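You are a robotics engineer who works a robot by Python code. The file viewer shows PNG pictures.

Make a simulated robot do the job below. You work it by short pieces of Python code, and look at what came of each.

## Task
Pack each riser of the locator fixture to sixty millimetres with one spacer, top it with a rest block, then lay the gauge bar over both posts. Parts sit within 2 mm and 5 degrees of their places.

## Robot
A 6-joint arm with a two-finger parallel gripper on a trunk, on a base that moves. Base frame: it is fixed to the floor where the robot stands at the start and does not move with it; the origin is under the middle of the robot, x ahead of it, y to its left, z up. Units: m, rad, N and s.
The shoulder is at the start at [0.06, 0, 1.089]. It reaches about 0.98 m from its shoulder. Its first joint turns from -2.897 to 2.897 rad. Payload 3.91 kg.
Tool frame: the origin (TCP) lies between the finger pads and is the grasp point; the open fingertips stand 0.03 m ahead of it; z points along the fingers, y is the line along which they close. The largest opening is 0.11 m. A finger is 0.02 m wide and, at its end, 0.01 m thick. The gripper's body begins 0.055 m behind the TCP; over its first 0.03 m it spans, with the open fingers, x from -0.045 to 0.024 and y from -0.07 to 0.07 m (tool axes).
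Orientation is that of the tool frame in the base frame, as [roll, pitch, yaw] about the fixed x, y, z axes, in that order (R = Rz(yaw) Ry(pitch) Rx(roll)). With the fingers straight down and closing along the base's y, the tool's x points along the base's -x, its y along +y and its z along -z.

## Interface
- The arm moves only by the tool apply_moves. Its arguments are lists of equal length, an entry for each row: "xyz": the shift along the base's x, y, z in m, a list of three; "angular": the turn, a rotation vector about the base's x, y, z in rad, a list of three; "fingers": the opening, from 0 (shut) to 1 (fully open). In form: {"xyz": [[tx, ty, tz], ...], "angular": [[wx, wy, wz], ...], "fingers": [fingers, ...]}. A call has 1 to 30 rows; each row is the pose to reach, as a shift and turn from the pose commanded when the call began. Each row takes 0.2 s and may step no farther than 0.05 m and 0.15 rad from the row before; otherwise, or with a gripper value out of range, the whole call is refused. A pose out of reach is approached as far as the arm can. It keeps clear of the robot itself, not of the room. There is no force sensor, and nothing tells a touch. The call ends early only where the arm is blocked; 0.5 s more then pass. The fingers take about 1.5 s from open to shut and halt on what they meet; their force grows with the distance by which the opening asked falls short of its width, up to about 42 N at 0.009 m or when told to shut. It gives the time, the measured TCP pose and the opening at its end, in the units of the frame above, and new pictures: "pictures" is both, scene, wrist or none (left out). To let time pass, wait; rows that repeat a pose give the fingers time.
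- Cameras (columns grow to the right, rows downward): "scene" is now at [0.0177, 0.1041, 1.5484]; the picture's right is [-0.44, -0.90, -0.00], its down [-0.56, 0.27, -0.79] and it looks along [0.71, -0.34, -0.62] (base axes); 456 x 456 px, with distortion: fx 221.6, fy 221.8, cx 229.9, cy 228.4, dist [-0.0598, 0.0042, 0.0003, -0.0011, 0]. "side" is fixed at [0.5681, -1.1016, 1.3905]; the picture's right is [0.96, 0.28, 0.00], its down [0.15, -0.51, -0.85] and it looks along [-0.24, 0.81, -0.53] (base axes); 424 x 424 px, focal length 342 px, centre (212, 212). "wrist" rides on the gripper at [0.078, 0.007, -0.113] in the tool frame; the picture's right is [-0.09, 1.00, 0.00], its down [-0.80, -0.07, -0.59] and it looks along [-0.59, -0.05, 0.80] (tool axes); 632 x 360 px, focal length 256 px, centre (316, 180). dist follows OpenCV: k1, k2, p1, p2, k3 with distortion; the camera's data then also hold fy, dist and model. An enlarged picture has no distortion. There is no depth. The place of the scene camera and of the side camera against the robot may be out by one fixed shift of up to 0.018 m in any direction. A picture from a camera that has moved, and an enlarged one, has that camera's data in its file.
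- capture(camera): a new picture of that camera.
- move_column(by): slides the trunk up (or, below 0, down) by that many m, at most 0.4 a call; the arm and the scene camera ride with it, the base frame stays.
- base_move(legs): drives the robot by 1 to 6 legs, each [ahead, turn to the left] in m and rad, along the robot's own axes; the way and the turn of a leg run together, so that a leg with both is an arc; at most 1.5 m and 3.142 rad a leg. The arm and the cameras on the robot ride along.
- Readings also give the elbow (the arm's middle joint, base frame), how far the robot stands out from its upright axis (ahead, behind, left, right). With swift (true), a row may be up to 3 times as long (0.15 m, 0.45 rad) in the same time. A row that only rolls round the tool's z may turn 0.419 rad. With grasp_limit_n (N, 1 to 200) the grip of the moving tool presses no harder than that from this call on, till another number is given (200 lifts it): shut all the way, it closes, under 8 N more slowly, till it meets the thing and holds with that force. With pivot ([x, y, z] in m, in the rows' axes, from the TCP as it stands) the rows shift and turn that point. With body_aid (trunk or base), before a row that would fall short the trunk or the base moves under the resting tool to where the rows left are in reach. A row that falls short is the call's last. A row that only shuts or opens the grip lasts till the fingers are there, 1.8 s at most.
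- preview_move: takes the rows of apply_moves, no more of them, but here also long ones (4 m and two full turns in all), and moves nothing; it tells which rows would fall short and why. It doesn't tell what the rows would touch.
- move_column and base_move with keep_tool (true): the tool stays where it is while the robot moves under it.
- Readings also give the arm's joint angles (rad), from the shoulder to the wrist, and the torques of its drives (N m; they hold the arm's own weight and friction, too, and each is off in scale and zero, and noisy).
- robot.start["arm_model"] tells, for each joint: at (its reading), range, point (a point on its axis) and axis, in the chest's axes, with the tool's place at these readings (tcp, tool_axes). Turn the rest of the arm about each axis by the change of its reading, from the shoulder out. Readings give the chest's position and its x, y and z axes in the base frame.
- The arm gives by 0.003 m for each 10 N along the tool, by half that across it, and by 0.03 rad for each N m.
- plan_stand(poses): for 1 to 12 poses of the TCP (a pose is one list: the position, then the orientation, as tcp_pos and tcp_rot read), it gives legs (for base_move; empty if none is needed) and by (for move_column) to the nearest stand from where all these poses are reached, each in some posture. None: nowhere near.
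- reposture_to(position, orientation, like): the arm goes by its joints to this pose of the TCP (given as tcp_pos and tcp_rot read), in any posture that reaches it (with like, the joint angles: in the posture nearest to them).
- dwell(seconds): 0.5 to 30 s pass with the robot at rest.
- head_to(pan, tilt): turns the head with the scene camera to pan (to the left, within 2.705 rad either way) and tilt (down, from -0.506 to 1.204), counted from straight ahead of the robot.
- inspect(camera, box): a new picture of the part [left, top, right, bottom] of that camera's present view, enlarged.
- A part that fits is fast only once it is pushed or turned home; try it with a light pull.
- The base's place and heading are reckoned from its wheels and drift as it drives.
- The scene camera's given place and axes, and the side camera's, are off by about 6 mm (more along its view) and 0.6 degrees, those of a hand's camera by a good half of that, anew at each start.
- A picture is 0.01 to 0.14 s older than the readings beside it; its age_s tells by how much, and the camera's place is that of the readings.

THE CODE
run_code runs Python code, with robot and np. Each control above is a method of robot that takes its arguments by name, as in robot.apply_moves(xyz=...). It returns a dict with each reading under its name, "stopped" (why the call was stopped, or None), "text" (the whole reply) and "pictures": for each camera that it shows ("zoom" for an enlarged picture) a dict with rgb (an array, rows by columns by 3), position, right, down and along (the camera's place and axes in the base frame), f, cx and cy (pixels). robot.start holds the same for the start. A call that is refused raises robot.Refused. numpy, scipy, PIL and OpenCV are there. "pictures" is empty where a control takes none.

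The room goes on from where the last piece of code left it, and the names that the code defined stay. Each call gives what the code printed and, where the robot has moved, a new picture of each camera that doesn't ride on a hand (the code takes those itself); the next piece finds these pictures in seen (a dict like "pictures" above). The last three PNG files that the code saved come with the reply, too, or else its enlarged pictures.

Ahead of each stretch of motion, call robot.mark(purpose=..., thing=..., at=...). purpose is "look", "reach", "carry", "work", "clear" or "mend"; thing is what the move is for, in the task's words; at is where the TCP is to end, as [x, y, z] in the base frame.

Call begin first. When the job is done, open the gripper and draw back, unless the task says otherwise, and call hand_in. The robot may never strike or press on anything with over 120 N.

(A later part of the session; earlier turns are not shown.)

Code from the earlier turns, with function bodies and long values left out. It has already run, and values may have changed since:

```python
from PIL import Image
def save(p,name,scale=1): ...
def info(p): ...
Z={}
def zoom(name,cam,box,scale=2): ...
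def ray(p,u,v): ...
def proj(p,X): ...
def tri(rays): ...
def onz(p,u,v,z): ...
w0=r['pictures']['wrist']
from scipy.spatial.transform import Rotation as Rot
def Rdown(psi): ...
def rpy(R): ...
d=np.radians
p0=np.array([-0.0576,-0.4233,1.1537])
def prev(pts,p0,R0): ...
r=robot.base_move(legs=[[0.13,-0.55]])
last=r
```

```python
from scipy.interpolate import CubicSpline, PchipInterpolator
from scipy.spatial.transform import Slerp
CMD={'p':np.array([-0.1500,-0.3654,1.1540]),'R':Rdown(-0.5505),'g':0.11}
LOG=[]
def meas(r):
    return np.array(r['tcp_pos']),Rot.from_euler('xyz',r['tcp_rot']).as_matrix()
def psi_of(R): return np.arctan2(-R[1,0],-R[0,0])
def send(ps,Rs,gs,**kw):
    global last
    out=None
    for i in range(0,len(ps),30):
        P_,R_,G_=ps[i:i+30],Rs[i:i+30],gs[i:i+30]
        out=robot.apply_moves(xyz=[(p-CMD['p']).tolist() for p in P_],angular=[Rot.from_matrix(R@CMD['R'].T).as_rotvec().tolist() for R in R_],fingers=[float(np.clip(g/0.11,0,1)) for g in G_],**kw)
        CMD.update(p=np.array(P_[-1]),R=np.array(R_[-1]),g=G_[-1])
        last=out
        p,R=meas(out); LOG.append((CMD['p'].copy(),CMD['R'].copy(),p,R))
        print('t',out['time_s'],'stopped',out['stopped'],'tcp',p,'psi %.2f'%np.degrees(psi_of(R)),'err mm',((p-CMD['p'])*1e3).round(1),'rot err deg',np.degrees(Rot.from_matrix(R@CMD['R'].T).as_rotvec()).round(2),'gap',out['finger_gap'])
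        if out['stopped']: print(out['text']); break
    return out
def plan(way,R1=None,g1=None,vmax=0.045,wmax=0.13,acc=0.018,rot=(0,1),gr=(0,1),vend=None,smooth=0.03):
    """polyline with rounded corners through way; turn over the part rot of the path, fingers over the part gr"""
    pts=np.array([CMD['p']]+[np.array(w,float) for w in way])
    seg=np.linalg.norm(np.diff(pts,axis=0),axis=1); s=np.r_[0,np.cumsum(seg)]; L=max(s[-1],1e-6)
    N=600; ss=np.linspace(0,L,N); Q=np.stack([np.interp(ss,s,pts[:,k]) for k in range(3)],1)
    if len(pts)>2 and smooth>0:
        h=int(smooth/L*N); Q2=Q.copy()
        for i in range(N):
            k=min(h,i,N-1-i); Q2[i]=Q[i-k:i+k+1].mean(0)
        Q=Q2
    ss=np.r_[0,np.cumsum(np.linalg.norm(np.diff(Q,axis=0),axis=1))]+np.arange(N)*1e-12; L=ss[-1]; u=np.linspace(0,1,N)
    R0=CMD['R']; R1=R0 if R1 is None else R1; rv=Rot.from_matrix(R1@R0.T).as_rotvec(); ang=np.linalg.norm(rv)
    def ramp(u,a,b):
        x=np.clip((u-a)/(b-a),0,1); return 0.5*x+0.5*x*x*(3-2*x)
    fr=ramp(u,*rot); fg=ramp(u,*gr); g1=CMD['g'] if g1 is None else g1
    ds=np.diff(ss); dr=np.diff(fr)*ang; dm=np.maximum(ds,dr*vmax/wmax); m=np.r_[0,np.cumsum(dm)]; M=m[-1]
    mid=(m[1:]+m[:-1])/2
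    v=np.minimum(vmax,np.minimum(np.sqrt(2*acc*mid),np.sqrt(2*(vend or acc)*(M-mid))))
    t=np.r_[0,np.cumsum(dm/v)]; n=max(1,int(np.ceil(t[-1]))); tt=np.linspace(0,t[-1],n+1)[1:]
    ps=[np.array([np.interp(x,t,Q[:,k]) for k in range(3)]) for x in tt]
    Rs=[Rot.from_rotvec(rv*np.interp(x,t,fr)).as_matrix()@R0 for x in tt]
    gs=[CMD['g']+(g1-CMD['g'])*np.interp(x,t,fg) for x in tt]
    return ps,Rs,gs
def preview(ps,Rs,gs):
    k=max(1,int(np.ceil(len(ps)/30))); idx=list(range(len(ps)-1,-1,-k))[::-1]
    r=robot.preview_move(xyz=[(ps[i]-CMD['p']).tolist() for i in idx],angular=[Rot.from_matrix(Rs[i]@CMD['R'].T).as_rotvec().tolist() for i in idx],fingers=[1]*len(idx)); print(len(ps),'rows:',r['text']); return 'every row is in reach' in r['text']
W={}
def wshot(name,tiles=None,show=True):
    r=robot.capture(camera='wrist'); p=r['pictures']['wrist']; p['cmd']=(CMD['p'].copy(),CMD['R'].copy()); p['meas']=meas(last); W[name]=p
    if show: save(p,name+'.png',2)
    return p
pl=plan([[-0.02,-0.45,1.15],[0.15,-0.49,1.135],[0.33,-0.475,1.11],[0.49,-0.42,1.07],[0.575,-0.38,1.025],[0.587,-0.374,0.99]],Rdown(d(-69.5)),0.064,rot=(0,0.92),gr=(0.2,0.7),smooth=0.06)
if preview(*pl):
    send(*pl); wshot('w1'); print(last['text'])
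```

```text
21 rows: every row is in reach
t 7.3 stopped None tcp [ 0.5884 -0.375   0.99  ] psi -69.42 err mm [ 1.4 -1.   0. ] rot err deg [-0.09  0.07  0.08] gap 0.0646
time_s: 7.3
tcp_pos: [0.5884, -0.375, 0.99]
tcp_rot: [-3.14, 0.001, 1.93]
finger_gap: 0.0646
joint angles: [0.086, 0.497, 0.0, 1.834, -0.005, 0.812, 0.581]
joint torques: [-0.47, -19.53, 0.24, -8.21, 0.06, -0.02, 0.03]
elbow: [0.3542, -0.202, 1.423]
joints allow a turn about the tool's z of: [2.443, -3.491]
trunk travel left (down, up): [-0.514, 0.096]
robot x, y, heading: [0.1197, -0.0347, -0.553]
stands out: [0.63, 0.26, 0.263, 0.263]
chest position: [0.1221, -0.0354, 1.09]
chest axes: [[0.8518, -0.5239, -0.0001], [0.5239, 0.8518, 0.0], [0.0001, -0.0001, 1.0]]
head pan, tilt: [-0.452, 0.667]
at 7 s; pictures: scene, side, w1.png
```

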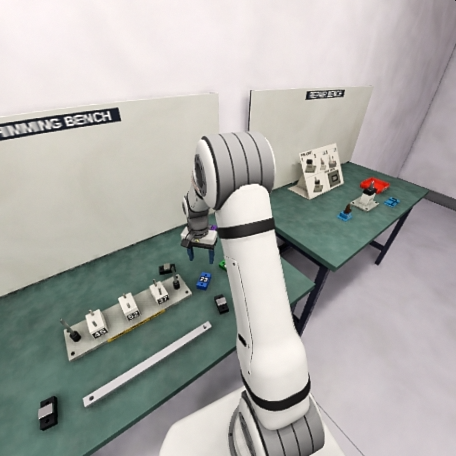

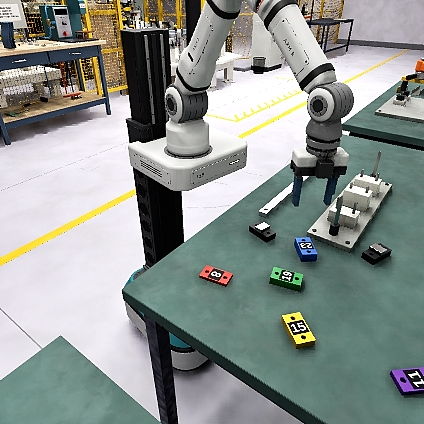

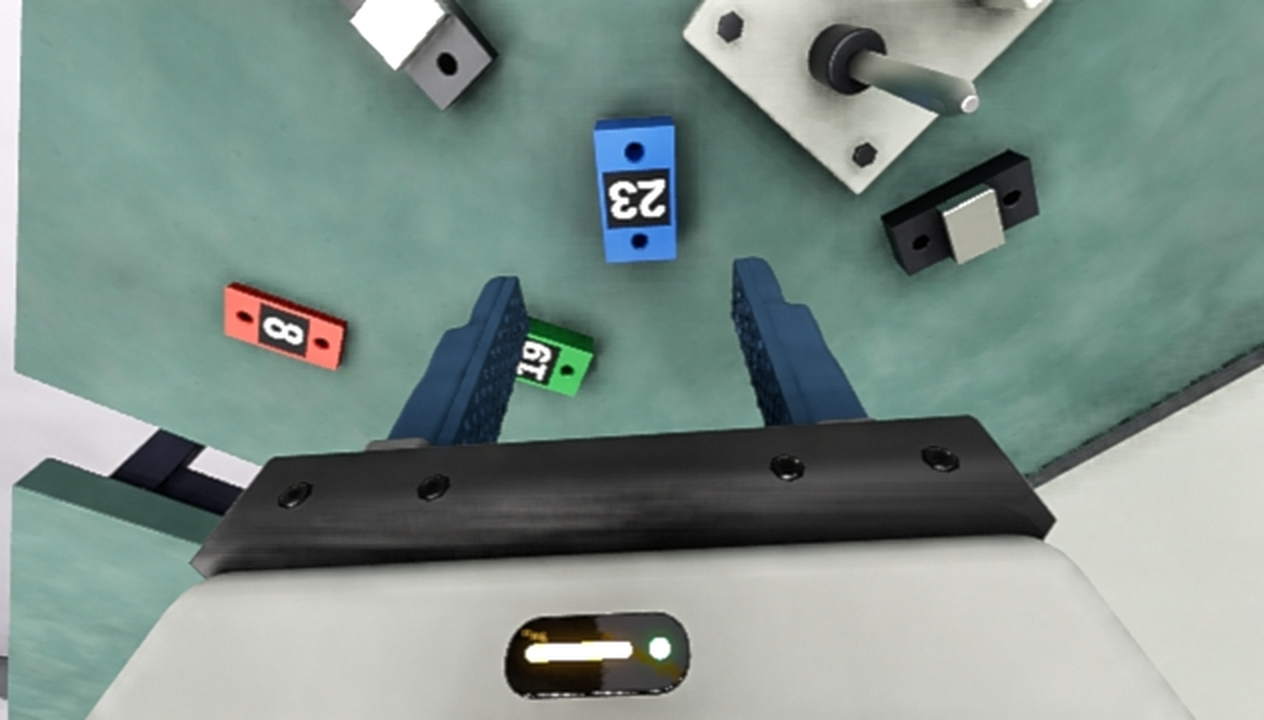

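```python
import cv2, time
def mosaic(name,rows=3):
    base=W[name] if name in W else wshot(name,show=False)
    S=4; M=np.zeros((360*S,632*S,3),np.uint8); M[:]=cv2.resize(base['rgb'],None,fx=S,fy=S,interpolation=cv2.INTER_CUBIC)
    for j in range(rows):
        for i in range(4):
            z=robot.inspect(camera='wrist',box=[158*i,90*j,158*(i+1),90*(j+1)])['pictures']['zoom']
            if (i,j)==(1,1): chk=(z['rgb'].shape,z['f'],z['cx'],z['cy'],z['position'])
            assert abs(z['cx']-(316-158*i)*S)<0.6 and abs(z['cy']-(180-90*j)*S)<0.6 and z['rgb'].shape[:2]==(360,632),(z['cx'],z['cy'],z['rgb'].shape)
            M[360*j:360*(j+1),632*i:632*(i+1)]=z['rgb']
    m=dict(base); m.update(rgb=M,f=chk[1],cx=316.*S,cy=180.*S); MS[name]=m; Image.fromarray(M).save('/tmp/M_'+name+'.jpg',quality=97)
    return m,chk
MS={}
m,chk=mosaic('w1'); print(chk, info(W['w1']))
def crop(m,box,name,s=1):
    im=Image.fromarray(m['rgb']).crop(box); im=im.resize((int(im.width*s),int(im.height*s)),Image.LANCZOS); im.save(name)
crop(m,(1100,0,2150,650),'c1.png',1.3); crop(m,(400,0,1250,850),'c2.png',1.2)
```

```text
((360, 632, 3), 1024.0, 632.0, 360.0, array([ 0.5667, -0.2983,  1.1019])) {'position': array([ 0.5667, -0.2983,  1.1019]), 'right': array([ 0.9643,  0.2647, -0.0033]), 'down': array([ 0.2145, -0.7739,  0.5959]), 'along': array([ 0.1552, -0.5754, -0.803 ]), 'f': 256.0, 'cx': 316.0, 'cy': 180.0, 'age_s': 0.085, 'cmd': (array([ 0.587, -0.374,  0.99 ]), array([[-0.35020738,  0.93667219,  0.        ],
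       [ 0.93667219,  0.35020738,  0.        ],
       [ 0.        ,  0.        , -1.        ]])), 'meas': (array([ 0.5884, -0.375 ,  0.99  ]), array([[-0.35152867,  0.93617642, -0.00113948],
       [ 0.93617658,  0.35152691, -0.00149604],
       [-0.001     , -0.00159265, -0.99999823]]))}
at 7 s; pictures: c1.png, c2.png
```

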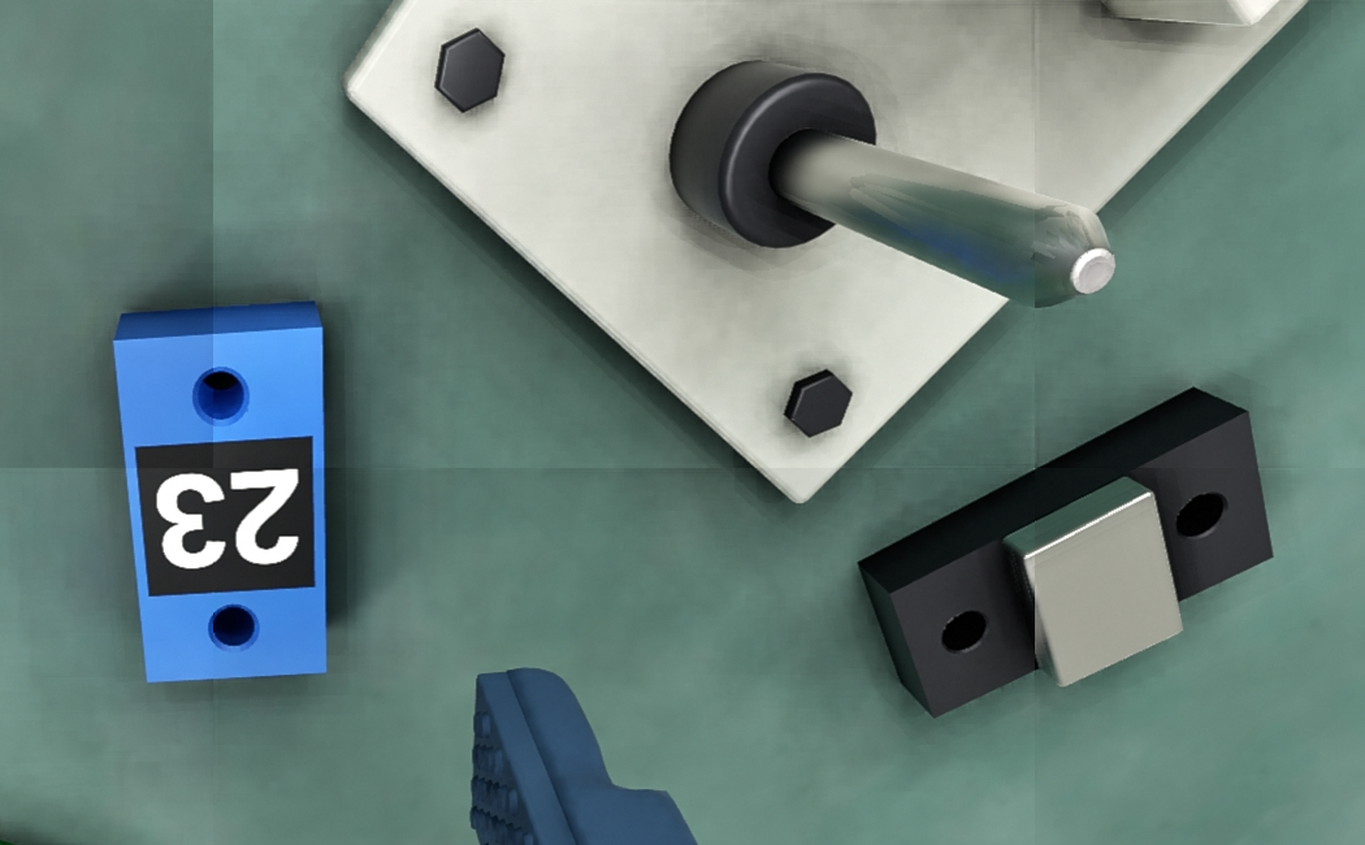

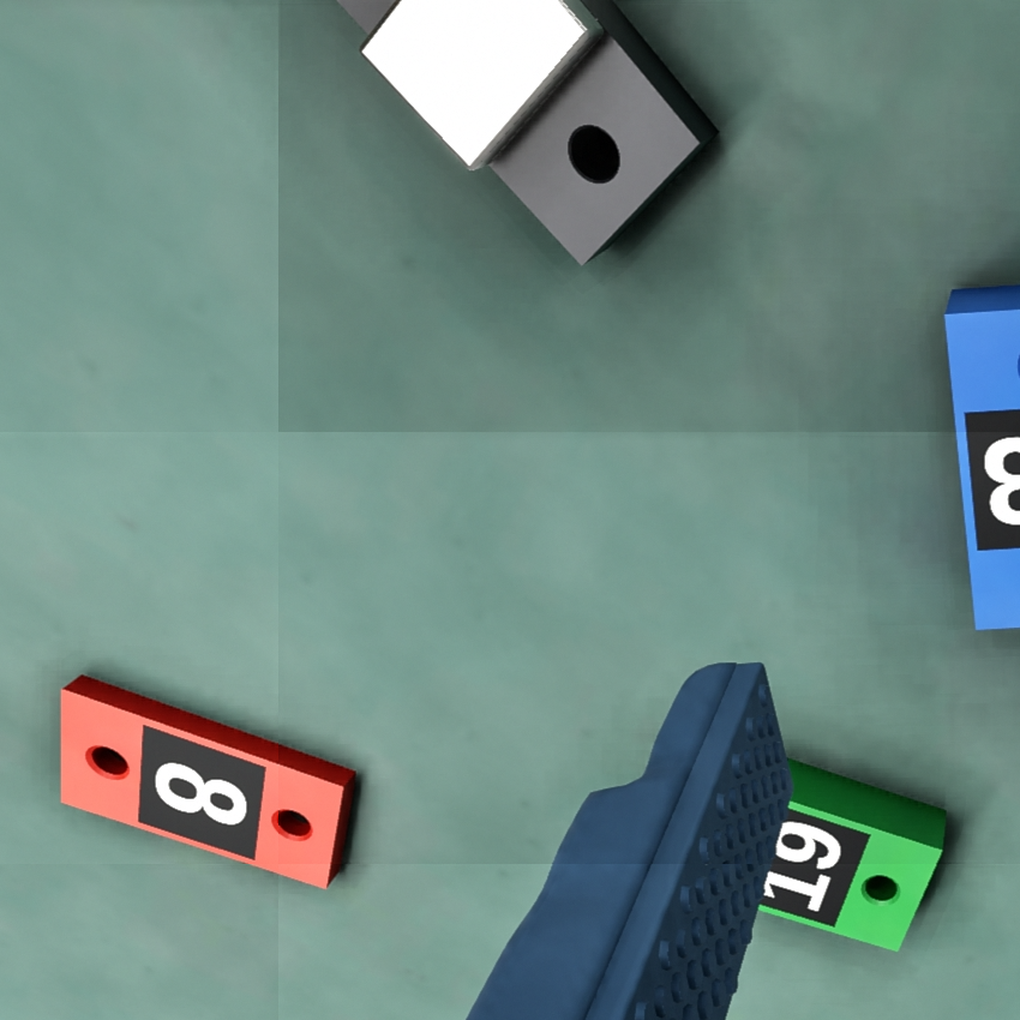

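```python
def c1(u,v): return (1100+u/1.3,v/1.3)
def c2(u,v): return (400+u/1.2,v/1.2)
m=MS['w1']
top=[c1(114,341),c1(323,327),c1(326.5,672),c1(147,682.5)]; bot=[c1(121,314),c1(315,301)]; holes=[c1(221,395.5),c1(234,627)]
for z in (0.840,0.845,0.850,0.855):
    X=np.array([onz(m,*p,z) for p in top]); B=np.array([onz(m,*p,z-0.023) for p in bot]); H=np.array([onz(m,*p,z) for p in holes])
    print(z,'sides',(np.linalg.norm(X-np.roll(X,-1,0),axis=1)*1e3).round(2),'ctr',X.mean(0).round(4),'holes',(np.linalg.norm(H[0]-H[1])*1e3).round(2),H.mean(0).round(4),'psi',np.degrees(np.arctan2(*(X[2]+X[3]-X[0]-X[1])[[1,0]])).round(2),'bot-top',((B-X[:2])*1e3).round(2).tolist())
# triangulate with both scene views
for k,o in {'b far':[(m,holes[1]),(Z['k'],(604/2,222/2)),(Z['c'],(195/2,481/2))],'b near':[(m,holes[0]),(Z['k'],(570/2,300/2)),(Z['c'],(133/2,533/2))],'post':[(m,c1(1093,270)),(Z['k'],(309/2,151/2)),(Z['b'],(530/2,191/2))]}.items():
    print(k,tri([ray(p,*uv) for p,uv in o]), tri([ray(p,*uv) for p,uv in o[:2]]))
# fingertips in tool frame
p,R=m['meas']
for uv in [c1(477,675),c1(508,671),c2(763,664),c2(735,663)]:
    print((R.T@(onz(m,*uv,p[2]-0.03)-p)*1e3).round(1))
for n in ['w1']:
    w=W[n];p,R=w['meas'];print(R.T@(w['position']-p),R.T@w['right'],R.T@w['down'],R.T@w['along'])
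p,R=meas(robot.start);w=w0;print(R.T@(w['position']-p),R.T@w['right'],R.T@w['down'],R.T@w['along'])
```

```text
0.84 sides [38.41 68.6  38.49 68.68] ctr [ 0.5928 -0.3856  0.84  ] holes 46.39 [ 0.5927 -0.3853  0.84  ] psi -71.24 bot-top [[-0.04, -0.12, -23.0], [-0.08, -0.16, -23.0]]
0.845 sides [37.68 67.29 37.75 67.37] ctr [ 0.5923 -0.3839  0.845 ] holes 45.5 [ 0.5922 -0.3837  0.845 ] psi -71.24 bot-top [[-0.05, -0.21, -23.0], [-0.03, -0.23, -23.0]]
0.85 sides [36.94 65.98 37.02 66.06] ctr [ 0.5918 -0.3823  0.85  ] holes 44.62 [ 0.5917 -0.382   0.85  ] psi -71.24 bot-top [[-0.05, -0.3, -23.0], [0.02, -0.3, -23.0]]
0.855 sides [36.21 64.67 36.28 64.75] ctr [ 0.5913 -0.3806  0.855 ] holes 43.73 [ 0.5912 -0.3803  0.855 ] psi -71.24 bot-top [[-0.05, -0.39, -23.0], [0.08, -0.37, -23.0]]
b far (array([ 0.60206194, -0.41129539,  0.82565749]), [np.float64(0.0017805015773462833), np.float64(0.002073777351300448), np.float64(0.0028972590687118306)]) (array([ 0.60291483, -0.41526178,  0.81994476]), [np.float64(0.00034206759192167974), np.float64(0.0003420675919217248)])
b near (array([ 0.58601016, -0.36589036,  0.82728343]), [np.float64(0.0006234438252050069), np.float64(0.0015214024551643854), np.float64(0.0017467685560643967)]) (array([ 0.58611113, -0.36750521,  0.82445609]), [np.float64(0.0003182694091541013), np.float64(0.0003182694091539024)])
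post (array([ 0.66220707, -0.30158943,  0.9410001 ]), [np.float64(0.0039978661261931385), np.float64(0.003185391367078442), np.float64(0.0016288693599386637)]) (array([ 0.66003809, -0.30091578,  0.94537498]), [np.float64(0.0033728319379878174), np.float64(0.003372831937987591)])
[ 9.4 30.5 29.9]
[ 9.6 34.  29.9]
[  9.6 -35.5  30. ]
[ 10.1 -39.   30.1]
[ 0.07932102  0.00646887 -0.11198982] [-0.09116985  0.99580935  0.0018052 ] [-0.80050586 -0.07218589 -0.59498558] [-0.59243026 -0.0556951   0.80368255]
[ 0.07869584  0.00711391 -0.1134958 ] [-8.84903268e-02  9.96047852e-01  9.03113165e-05] [-0.80045784 -0.07102171 -0.5951422 ] [-0.59286914 -0.05272762  0.80356889]
at 7 s; pictures: none, as the robot has not moved
```

```python
pl=plan([[0.5925,-0.386,0.93],[0.5935,-0.388,0.90]],Rdown(d(-71.3)),0.064)
send(*pl); wshot('w2'); m,chk=mosaic('w2'); crop(m,(1000,0,2528,900),'c1.png',1); crop(m,(0,0,1200,1080),'c2.png',1)
```

```text
t 8.6 stopped None tcp [ 0.5942 -0.3882  0.9001] psi -71.14 err mm [ 0.7 -0.2  0.1] rot err deg [0.13 0.32 0.16] gap 0.0646
at 9 s; pictures: scene, side, w2.png, c1.png, c2.png
```

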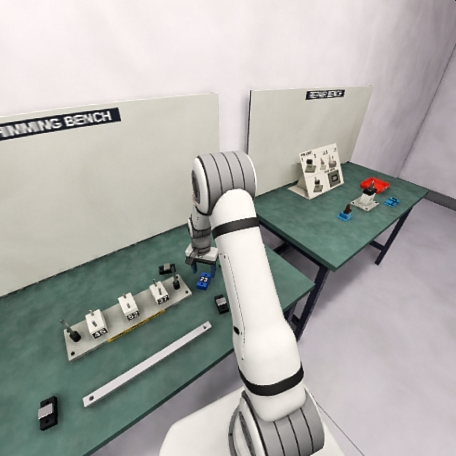

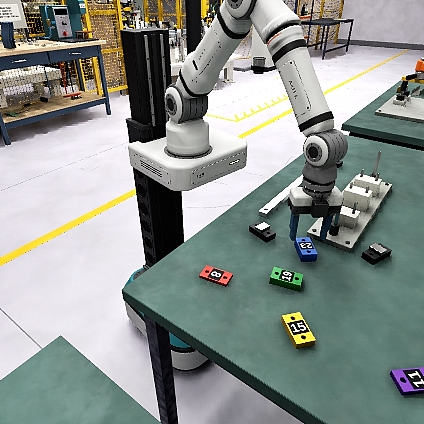

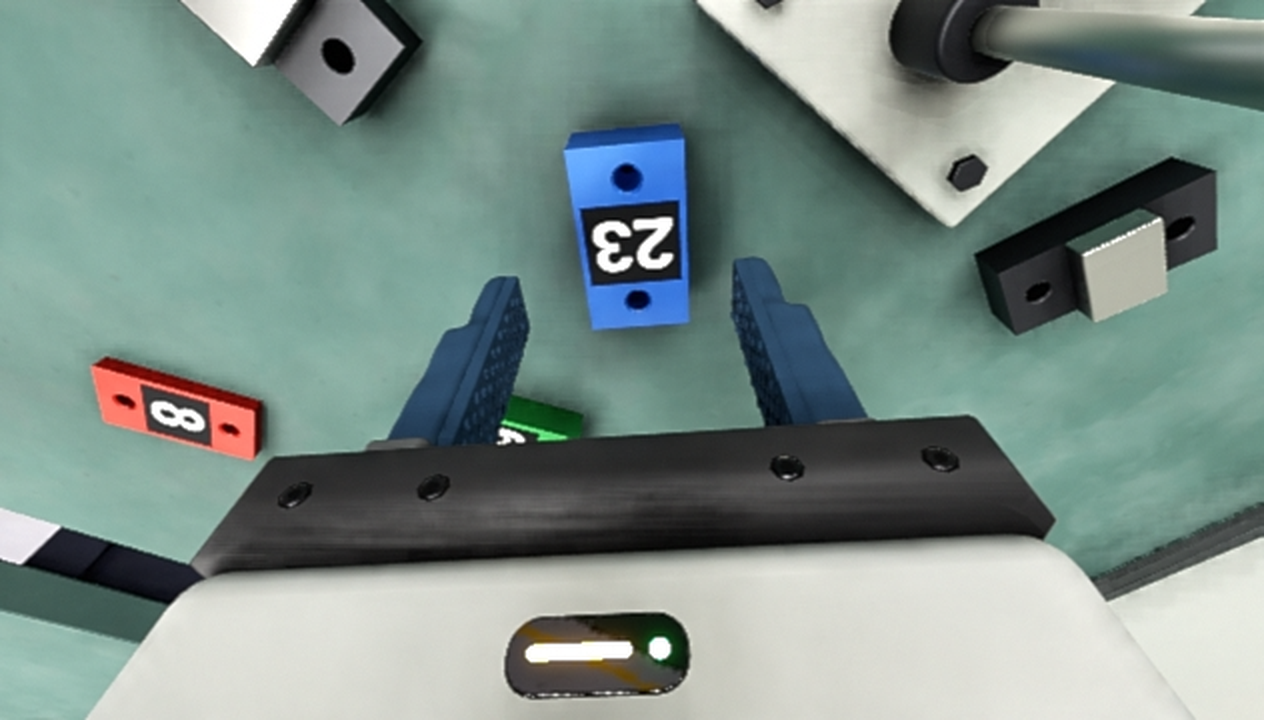

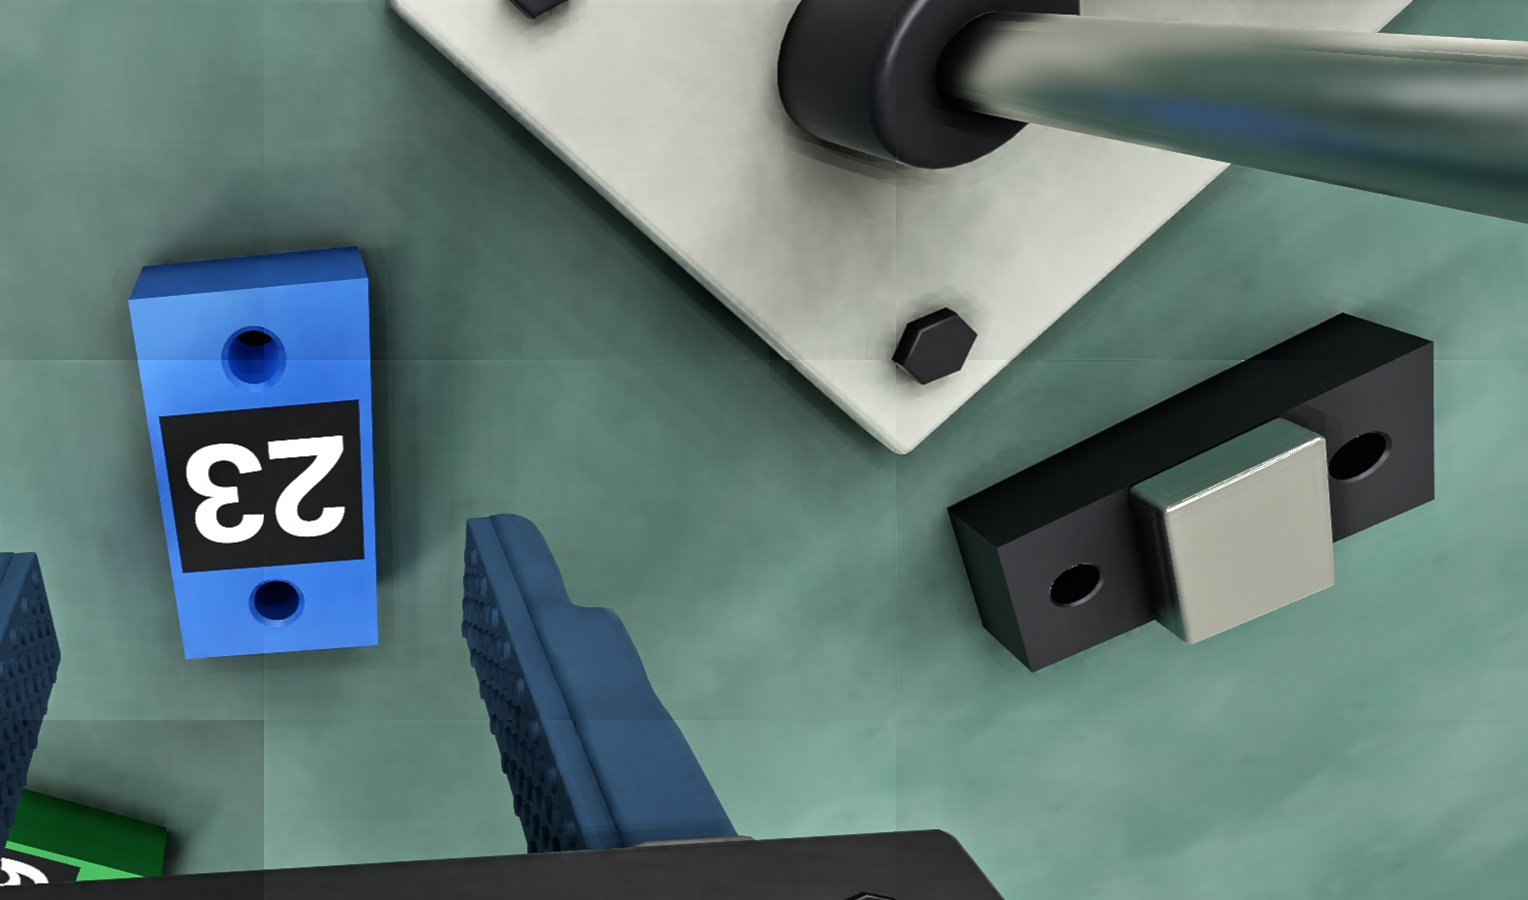

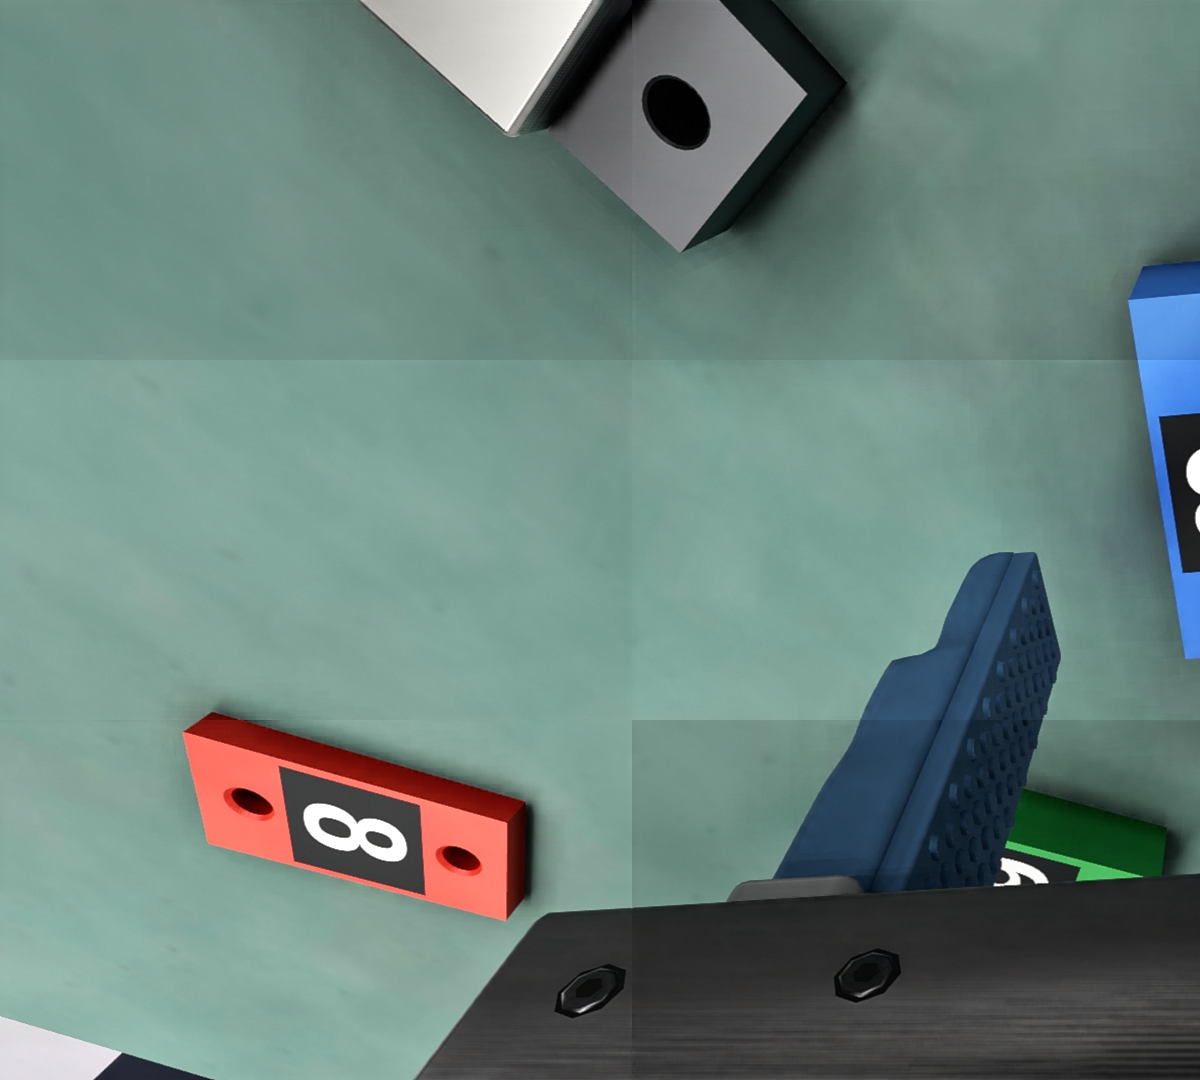

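```python
from scipy.optimize import least_squares
def camR(p):
    U,_,Vt=np.linalg.svd(np.stack([p['right'],p['down'],p['along']],1)); return U@Vt
# nominal hand-eye: mean over samples
def nominal():
    ts=[];Rs=[]
    for w in [dict(w0,meas=meas(robot.start))]+list(W.values()):
        p,R=w['meas']; ts.append(R.T@(w['position']-p)); Rs.append(R.T@camR(w))
    return np.array(ts),Rot.from_matrix(Rs)
ts,Rs_=nominal(); print(ts.round(4),np.degrees((Rs_*Rs_.mean().inv()).as_rotvec()).round(2))
PAR={}; PRI={}
def par(k,v,s=None):
    PAR[k]=np.atleast_1d(np.array(v,float))
    if s is not None: PRI[k]=(PAR[k].copy(),np.ones(len(PAR[k]))*s)
HE_t=np.array([0.0784,0.0069,-0.1130]); HE_R=Rs_.mean().as_matrix()
par('he_t',[0,0,0],0.003); par('he_r',[0,0,0],0.005); par('zt',0.805,0.05)
par('sp',[0.072,0.040,0.048],0.02); par('rb',[0.072,0.034,0.018],0.02)
par('blue',[0.594,-0.388,d(-71)],1); par('red',[0.39,-0.53,d(-10)],1); par('k1',[0.47,-0.335,d(-36)],1); par('k2',[0.76,-0.35,d(48)],1)
TH={'blue':0.023,'red':0.008,'yellow':0.015,'green':0.019}
OBS=[]
def place(o,loc,Q):
    x,y,a=Q[o][:3]; c,s=np.cos(a),np.sin(a)
    return np.array([x+c*loc[0]-s*loc[1],y+s*loc[0]+c*loc[1],Q['zt'][0]+loc[2]])
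def local(kind,ft,Q):
    if kind in TH: L,Wd,H=Q['sp'][0],Q['sp'][1],TH[kind]
    else: L,Wd,H=Q['rb']
    if ft[0]=='h': return np.array([ft[1]*Q['sp'][2]/2,0,H])
    return np.array([ft[1]*L/2,ft[2]*Wd/2,H if ft[0]=='t' else 0])
def point(o,ft,Q):
    if o=='free': return Q[ft]
    return place(o,local(o,ft,Q),Q)
def toolpose(v,Q):
    p,R=W[v]['meas']; e=Q['v_'+v]; return p+e[:3],Rot.from_rotvec(e[3:]).as_matrix()@R
def handeye(Q): return HE_t+Q['he_t'],Rot.from_rotvec(Q['he_r']).as_matrix()@HE_R
def campose(v,Q):
    p,R=toolpose(v,Q); t,Rc=handeye(Q); return p+R@t,R@Rc
def pj(c,Rc,X):
    q=(np.asarray(X)-c)@Rc; return np.stack([1264+1024*q[...,0]/q[...,2],720+1024*q[...,1]/q[...,2]],-1)
def addview(v):
    if 'v_'+v not in PAR: PAR['v_'+v]=np.zeros(6)
def add(v,o,items,tf=lambda u,v:(u,v),sig=1.0):
    addview(v)
    for ft,uv in items: OBS.append((v,o,ft,np.array(tf(*uv),float),sig))
TOOLOBS=[]  # (function Q-> point in tool frame, uv, sigma)
EXTRA=[]
def resid(Q,detail=False):
    out=[]; views=[k[2:] for k in Q if k.startswith('v_')]; cams={v:campose(v,Q) for v in views}
    for v,o,ft,uv,sg in OBS:
        e=(pj(*cams[v],point(o,ft,Q))-uv); out.append(e/sg)
        if detail and np.abs(e).max()>detail: print(v,o,ft,e.round(1))
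    t,Rc=handeye(Q)
    for nm,fn,uv,sg in TOOLOBS:
        e=pj(t,Rc,fn(Q))-uv; out.append(e/sg)
        if detail and np.abs(e).max()>detail: print('tool',nm,e.round(1))
    for v in views:
        e=Q['v_'+v]; out.append(e[:3]/0.0005); out.append(e[3:]/0.002)
        p,R=toolpose(v,Q); w=W[v]
        out.append((p+R@(HE_t+Q['nom'][:3])-w['position'])/0.0006); out.append((Rot.from_matrix(R@HE_R@camR(w).T).as_rotvec()+R@Q['nom'][3:])/0.002)
    for k,(m_,s_) in PRI.items(): out.append((Q[k]-m_)/s_)
    for fn in EXTRA: out.append(np.atleast_1d(fn(Q)))
    return np.concatenate(out)
par('nom',np.zeros(6),np.array([0.0003]*3+[0.0015]*3))
def solve(detail=2.5,show=None):
    ks=list(PAR); n=[len(PAR[k]) for k in ks]; ix=np.r_[0,np.cumsum(n)]
    un=lambda x:{k:x[ix[i]:ix[i+1]] for i,k in enumerate(ks)}
    s=least_squares(lambda x:resid(un(x)),np.concatenate([PAR[k] for k in ks]),x_scale=1e-3,loss='soft_l1',f_scale=2.0,max_nfev=30)
    PAR.update({k:v.copy() for k,v in un(s.x).items()}); sd=un(np.sqrt(np.diag(np.linalg.pinv(s.jac.T@s.jac))))
    print('rms',np.sqrt(np.mean(s.fun**2)).round(2)); resid(PAR,detail)
    for k in (show or ks): print(k,(PAR[k]*1e3).round(2),'+-',(sd[k]*1e3).round(2))
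A=lambda u,v:(1100+u/1.3,v/1.3); B=lambda u,v:(400+u/1.2,v/1.2); C=lambda u,v:(1000+u,v)
add('w1','blue',[(('t',-1,-1),(114,341)),(('t',-1,1),(323,327)),(('t',1,1),(326.5,672)),(('t',1,-1),(147,682.5)),(('b',-1,-1),(121,314)),(('b',-1,1),(315,301)),(('h',-1),(221,395.5)),(('h',1),(234,627))],A)
add('w1','k2',[(('t',-1,1),(891,593)),(('t',1,1),(1248,412)),(('t',1,-1),(1273,557)),(('t',-1,-1),(934,717)),(('b',-1,1),(858,563)),(('b',1,1),(1195,387)),(('h',-1),(964,631)),(('h',1),(1202,514))],A)
add('w1','red',[(('t',-1,1),(62,689)),(('t',1,1),(345,785)),(('t',1,-1),(328,889)),(('t',-1,-1),(61,803)),(('b',-1,1),(82,675)),(('b',1,1),(355,772)),(('h',-1),(107,762)),(('h',1),(292,825))],B)
add('w1','k1',[(('t',1,1),(700,143)),(('t',1,-1),(582,265)),(('b',1,1),(719,132)),(('h',1),(594,154))],B)
add('w2','blue',[(('t',-1,-1),(128.5,300)),(('t',-1,1),(368,278)),(('t',1,1),(378,645)),(('t',1,-1),(186,659)),(('b',-1,-1),(143,267)),(('b',-1,1),(358,246)),(('h',-1),(254,357)),(('h',1),(276.5,602))],C)
add('w2','k2',[(('t',-1,1),(998,547)),(('t',1,1),(1433.5,342)),(('t',1,-1),(1434,499)),(('t',-1,-1),(1032,672)),(('b',-1,1),(947,508)),(('b',1,1),(1343,312)),(('h',-1),(1076,584)),(('h',1),(1359,456))],C)
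add('w2','red',[(('t',-1,1),(184,732)),(('t',1,1),(508,821)),(('t',1,-1),(507,920)),(('t',-1,-1),(208,843)),(('b',-1,1),(212,712)),(('b',1,1),(526,802)),(('h',-1),(249,804)),(('h',1),(459,861))])
add('w2','k1',[(('t',1,1),(807,94)),(('t',1,-1),(681,252)),(('b',1,1),(846,83)),(('h',1),(676.5,112.5))])
par('boltFR',[0.69,-0.335,0.82],1); add('w1','free',[('boltFR',(821,404))],A); add('w2','free',[('boltFR',(937.5,347.5))],C)
# fingertips (inner, camera-side corner)
par('fing',[0.010,0.030,0.0],np.array([0.001,0.0005,0.001]))
def ftip(sgn,gap): return lambda Q:np.array([Q['fing'][0],sgn*(gap/2+Q['fing'][2]),Q['fing'][1]])
TOOLOBS+= [('f+64',ftip(1,0.0646),np.array(C(467,519)),2.),('f-64',ftip(-1,0.0646),np.array([1036,553.]),2.),
           ('f+110',ftip(1,0.11),np.array([810*2,254.5*2]),3.),('f-110',ftip(-1,0.11),np.array([444*2,282*2.]),3.)]
solve()
```

```text
[[ 0.0787  0.0071 -0.1135]
 [ 0.0793  0.0065 -0.112 ]
 [ 0.0786  0.0047 -0.1134]] [[-0.01  0.03 -0.04]
 [ 0.08  0.05  0.12]
 [-0.07 -0.07 -0.08]]
rms 0.54
he_t [0.52 1.59 2.04] +- [1.25 0.43 1.73]
he_r [ 0.54  2.9  -2.53] +- [1.61 2.39 3.55]
zt [816.75] +- [2.23]
sp [68.22 38.16 46.35] +- [0.45 0.27 0.3 ]
rb [68.33 33.92 17.79] +- [0.42 0.24 0.2 ]
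blue [  594.52  -383.88 -1238.09] +- [0.56 1.33 4.05]
red [ 399.94 -532.53 -171.73] +- [1.37 2.03 4.73]
k1 [ 476.31 -335.63 -631.03] +- [0.82 1.31 5.41]
k2 [ 767.89 -349.53  837.08] +- [1.28 1.42 4.33]
nom [ 0.1  -0.24  0.05  0.23 -0.03  0.26] +- [0.27 0.3  0.27 1.2  1.19 1.22]
v_w1 [-0.54  0.22 -0.17  0.13  0.51 -1.07] +- [0.35 0.34 0.41 1.31 1.25 1.23]
v_w2 [-0.21 -0.18  0.02 -0.27 -1.25  1.36] +- [0.36 0.34 0.39 1.3  1.25 1.23]
boltFR [ 698.26 -333.71  834.91] +- [1.39 1.32 2.73]
fing [ 9.98 29.95  0.4 ] +- [0.95 0.5  0.49]
at 9 s; pictures: none, as the robot has not moved
```

```python
def bias(v):
    p,R=toolpose(v,PAR); cp,cR=W[v]['cmd']; return p-cp,Rot.from_matrix(R@cR.T).as_rotvec()
for v in ('w1','w2'): print(bias(v)[0]*1e3,np.degrees(bias(v)[1]))
def grip(g=0.0,n=1,**kw): return send([CMD['p']]*n,[CMD['R']]*n,[g]*n,**kw)
b=np.array([0.0006,-0.0005,0]); x,y,a=PAR['blue']
tgt=np.array([x,y,0.853])-b
robot.mark(purpose='reach',thing='23 mm spacer',at=tgt.tolist())
pl=plan([tgt+[0,0,0.025],tgt],Rdown(a-d(0.1)),0.058,rot=(0,0.5),acc=0.012,vend=0.008,smooth=0.01)
send(*pl); grip(0.0,grasp_limit_n=35)
wshot('w3',show=False); m,chk=mosaic('w3'); crop(m,(800,100,1800,1000),'c1.png',1.2)
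```

```text
[ 0.8626531  -0.77816555 -0.1687173 ] [-0.07814802  0.0946032   0.0195663 ]
[ 0.48672311 -0.37661151  0.11855726] [0.11645099 0.25157408 0.24029916]
t 10.1 stopped None tcp [ 0.5972 -0.384   0.8715] psi -71.20 err mm [ 3.3 -0.6 18.5] rot err deg [-0.91  1.6  -0.16] gap 0.0615
t 11.9 stopped None tcp [ 0.5947 -0.3847  0.8533] psi -70.79 err mm [ 0.8 -1.3  0.3] rot err deg [0.1  0.07 0.24] gap 0.0
at 12 s; pictures: scene, side, c1.png
```

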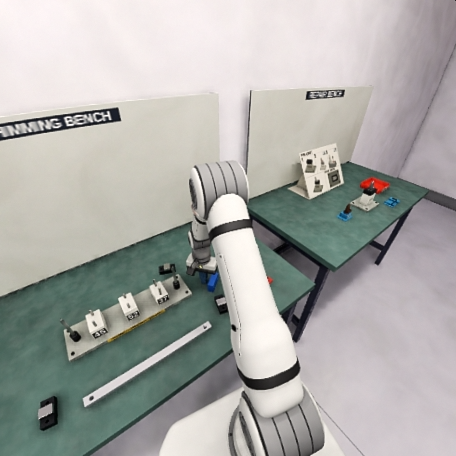

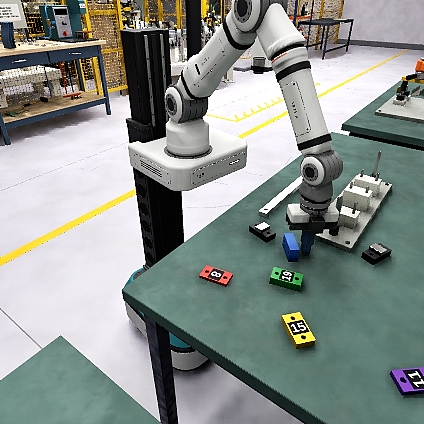

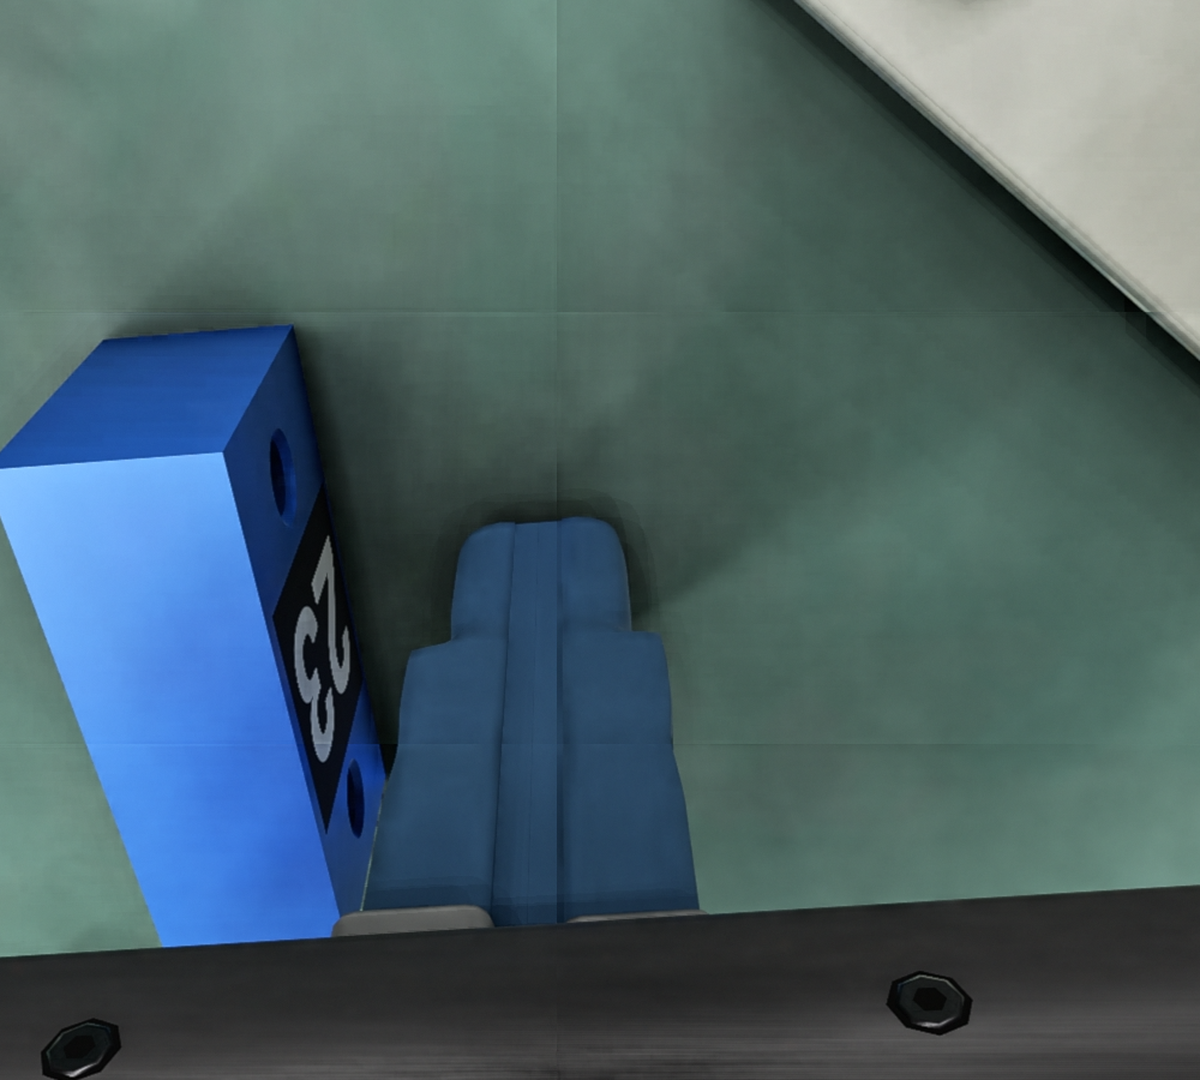

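```python
for p,R,g in zip(*pl): print(p.round(4),np.degrees(psi_of(R)).round(2),R[:,2].round(4),round(g,4))
print(last['text'])
save(W['w3'],'w3.png',2)
zoom('m','side',[245,195,365,315])
crop(MS['w3'],(400,100,1600,1000),'c1.png',1)
```

```text
[ 0.5936 -0.387   0.8952] -71.26 [ 0.  0. -1.] 0.0636
[ 0.5938 -0.3843  0.8813] -71.08 [ 0.  0. -1.] 0.0617
[ 0.5939 -0.3834  0.8658] -71.04 [ 0.  0. -1.] 0.0593
[ 0.5939 -0.3834  0.8564] -71.04 [ 0.  0. -1.] 0.0583
[ 0.5939 -0.3834  0.853 ] -71.04 [ 0.  0. -1.] 0.058
time_s: 11.9
tcp_pos: [0.5947, -0.3847, 0.8533]
tcp_rot: [-3.141, -0.002, 1.906]
finger_gap: 0.0
joint angles: [0.093, 0.757, 0.0, 1.831, 0.0, 0.555, 0.592]
joint torques: [-0.86, -21.67, 0.24, -7.04, 0.07, 0.0, 0.02]
elbow: [0.4133, -0.2484, 1.3546]
joints allow a turn about the tool's z of: [2.443, -3.491]
trunk travel left (down, up): [-0.514, 0.096]
robot x, y, heading: [0.1197, -0.0347, -0.553]
stands out: [0.641, 0.26, 0.263, 0.263]
chest position: [0.1217, -0.0362, 1.0895]
chest axes: [[0.8518, -0.5239, -0.0003], [0.5239, 0.8518, 0.0], [0.0003, -0.0002, 1.0]]
head pan, tilt: [-0.452, 0.667]
m 1206.9 -116.6 60.1 (424, 424, 3)
at 12 s; pictures: w3.png, m.png, c1.png
```

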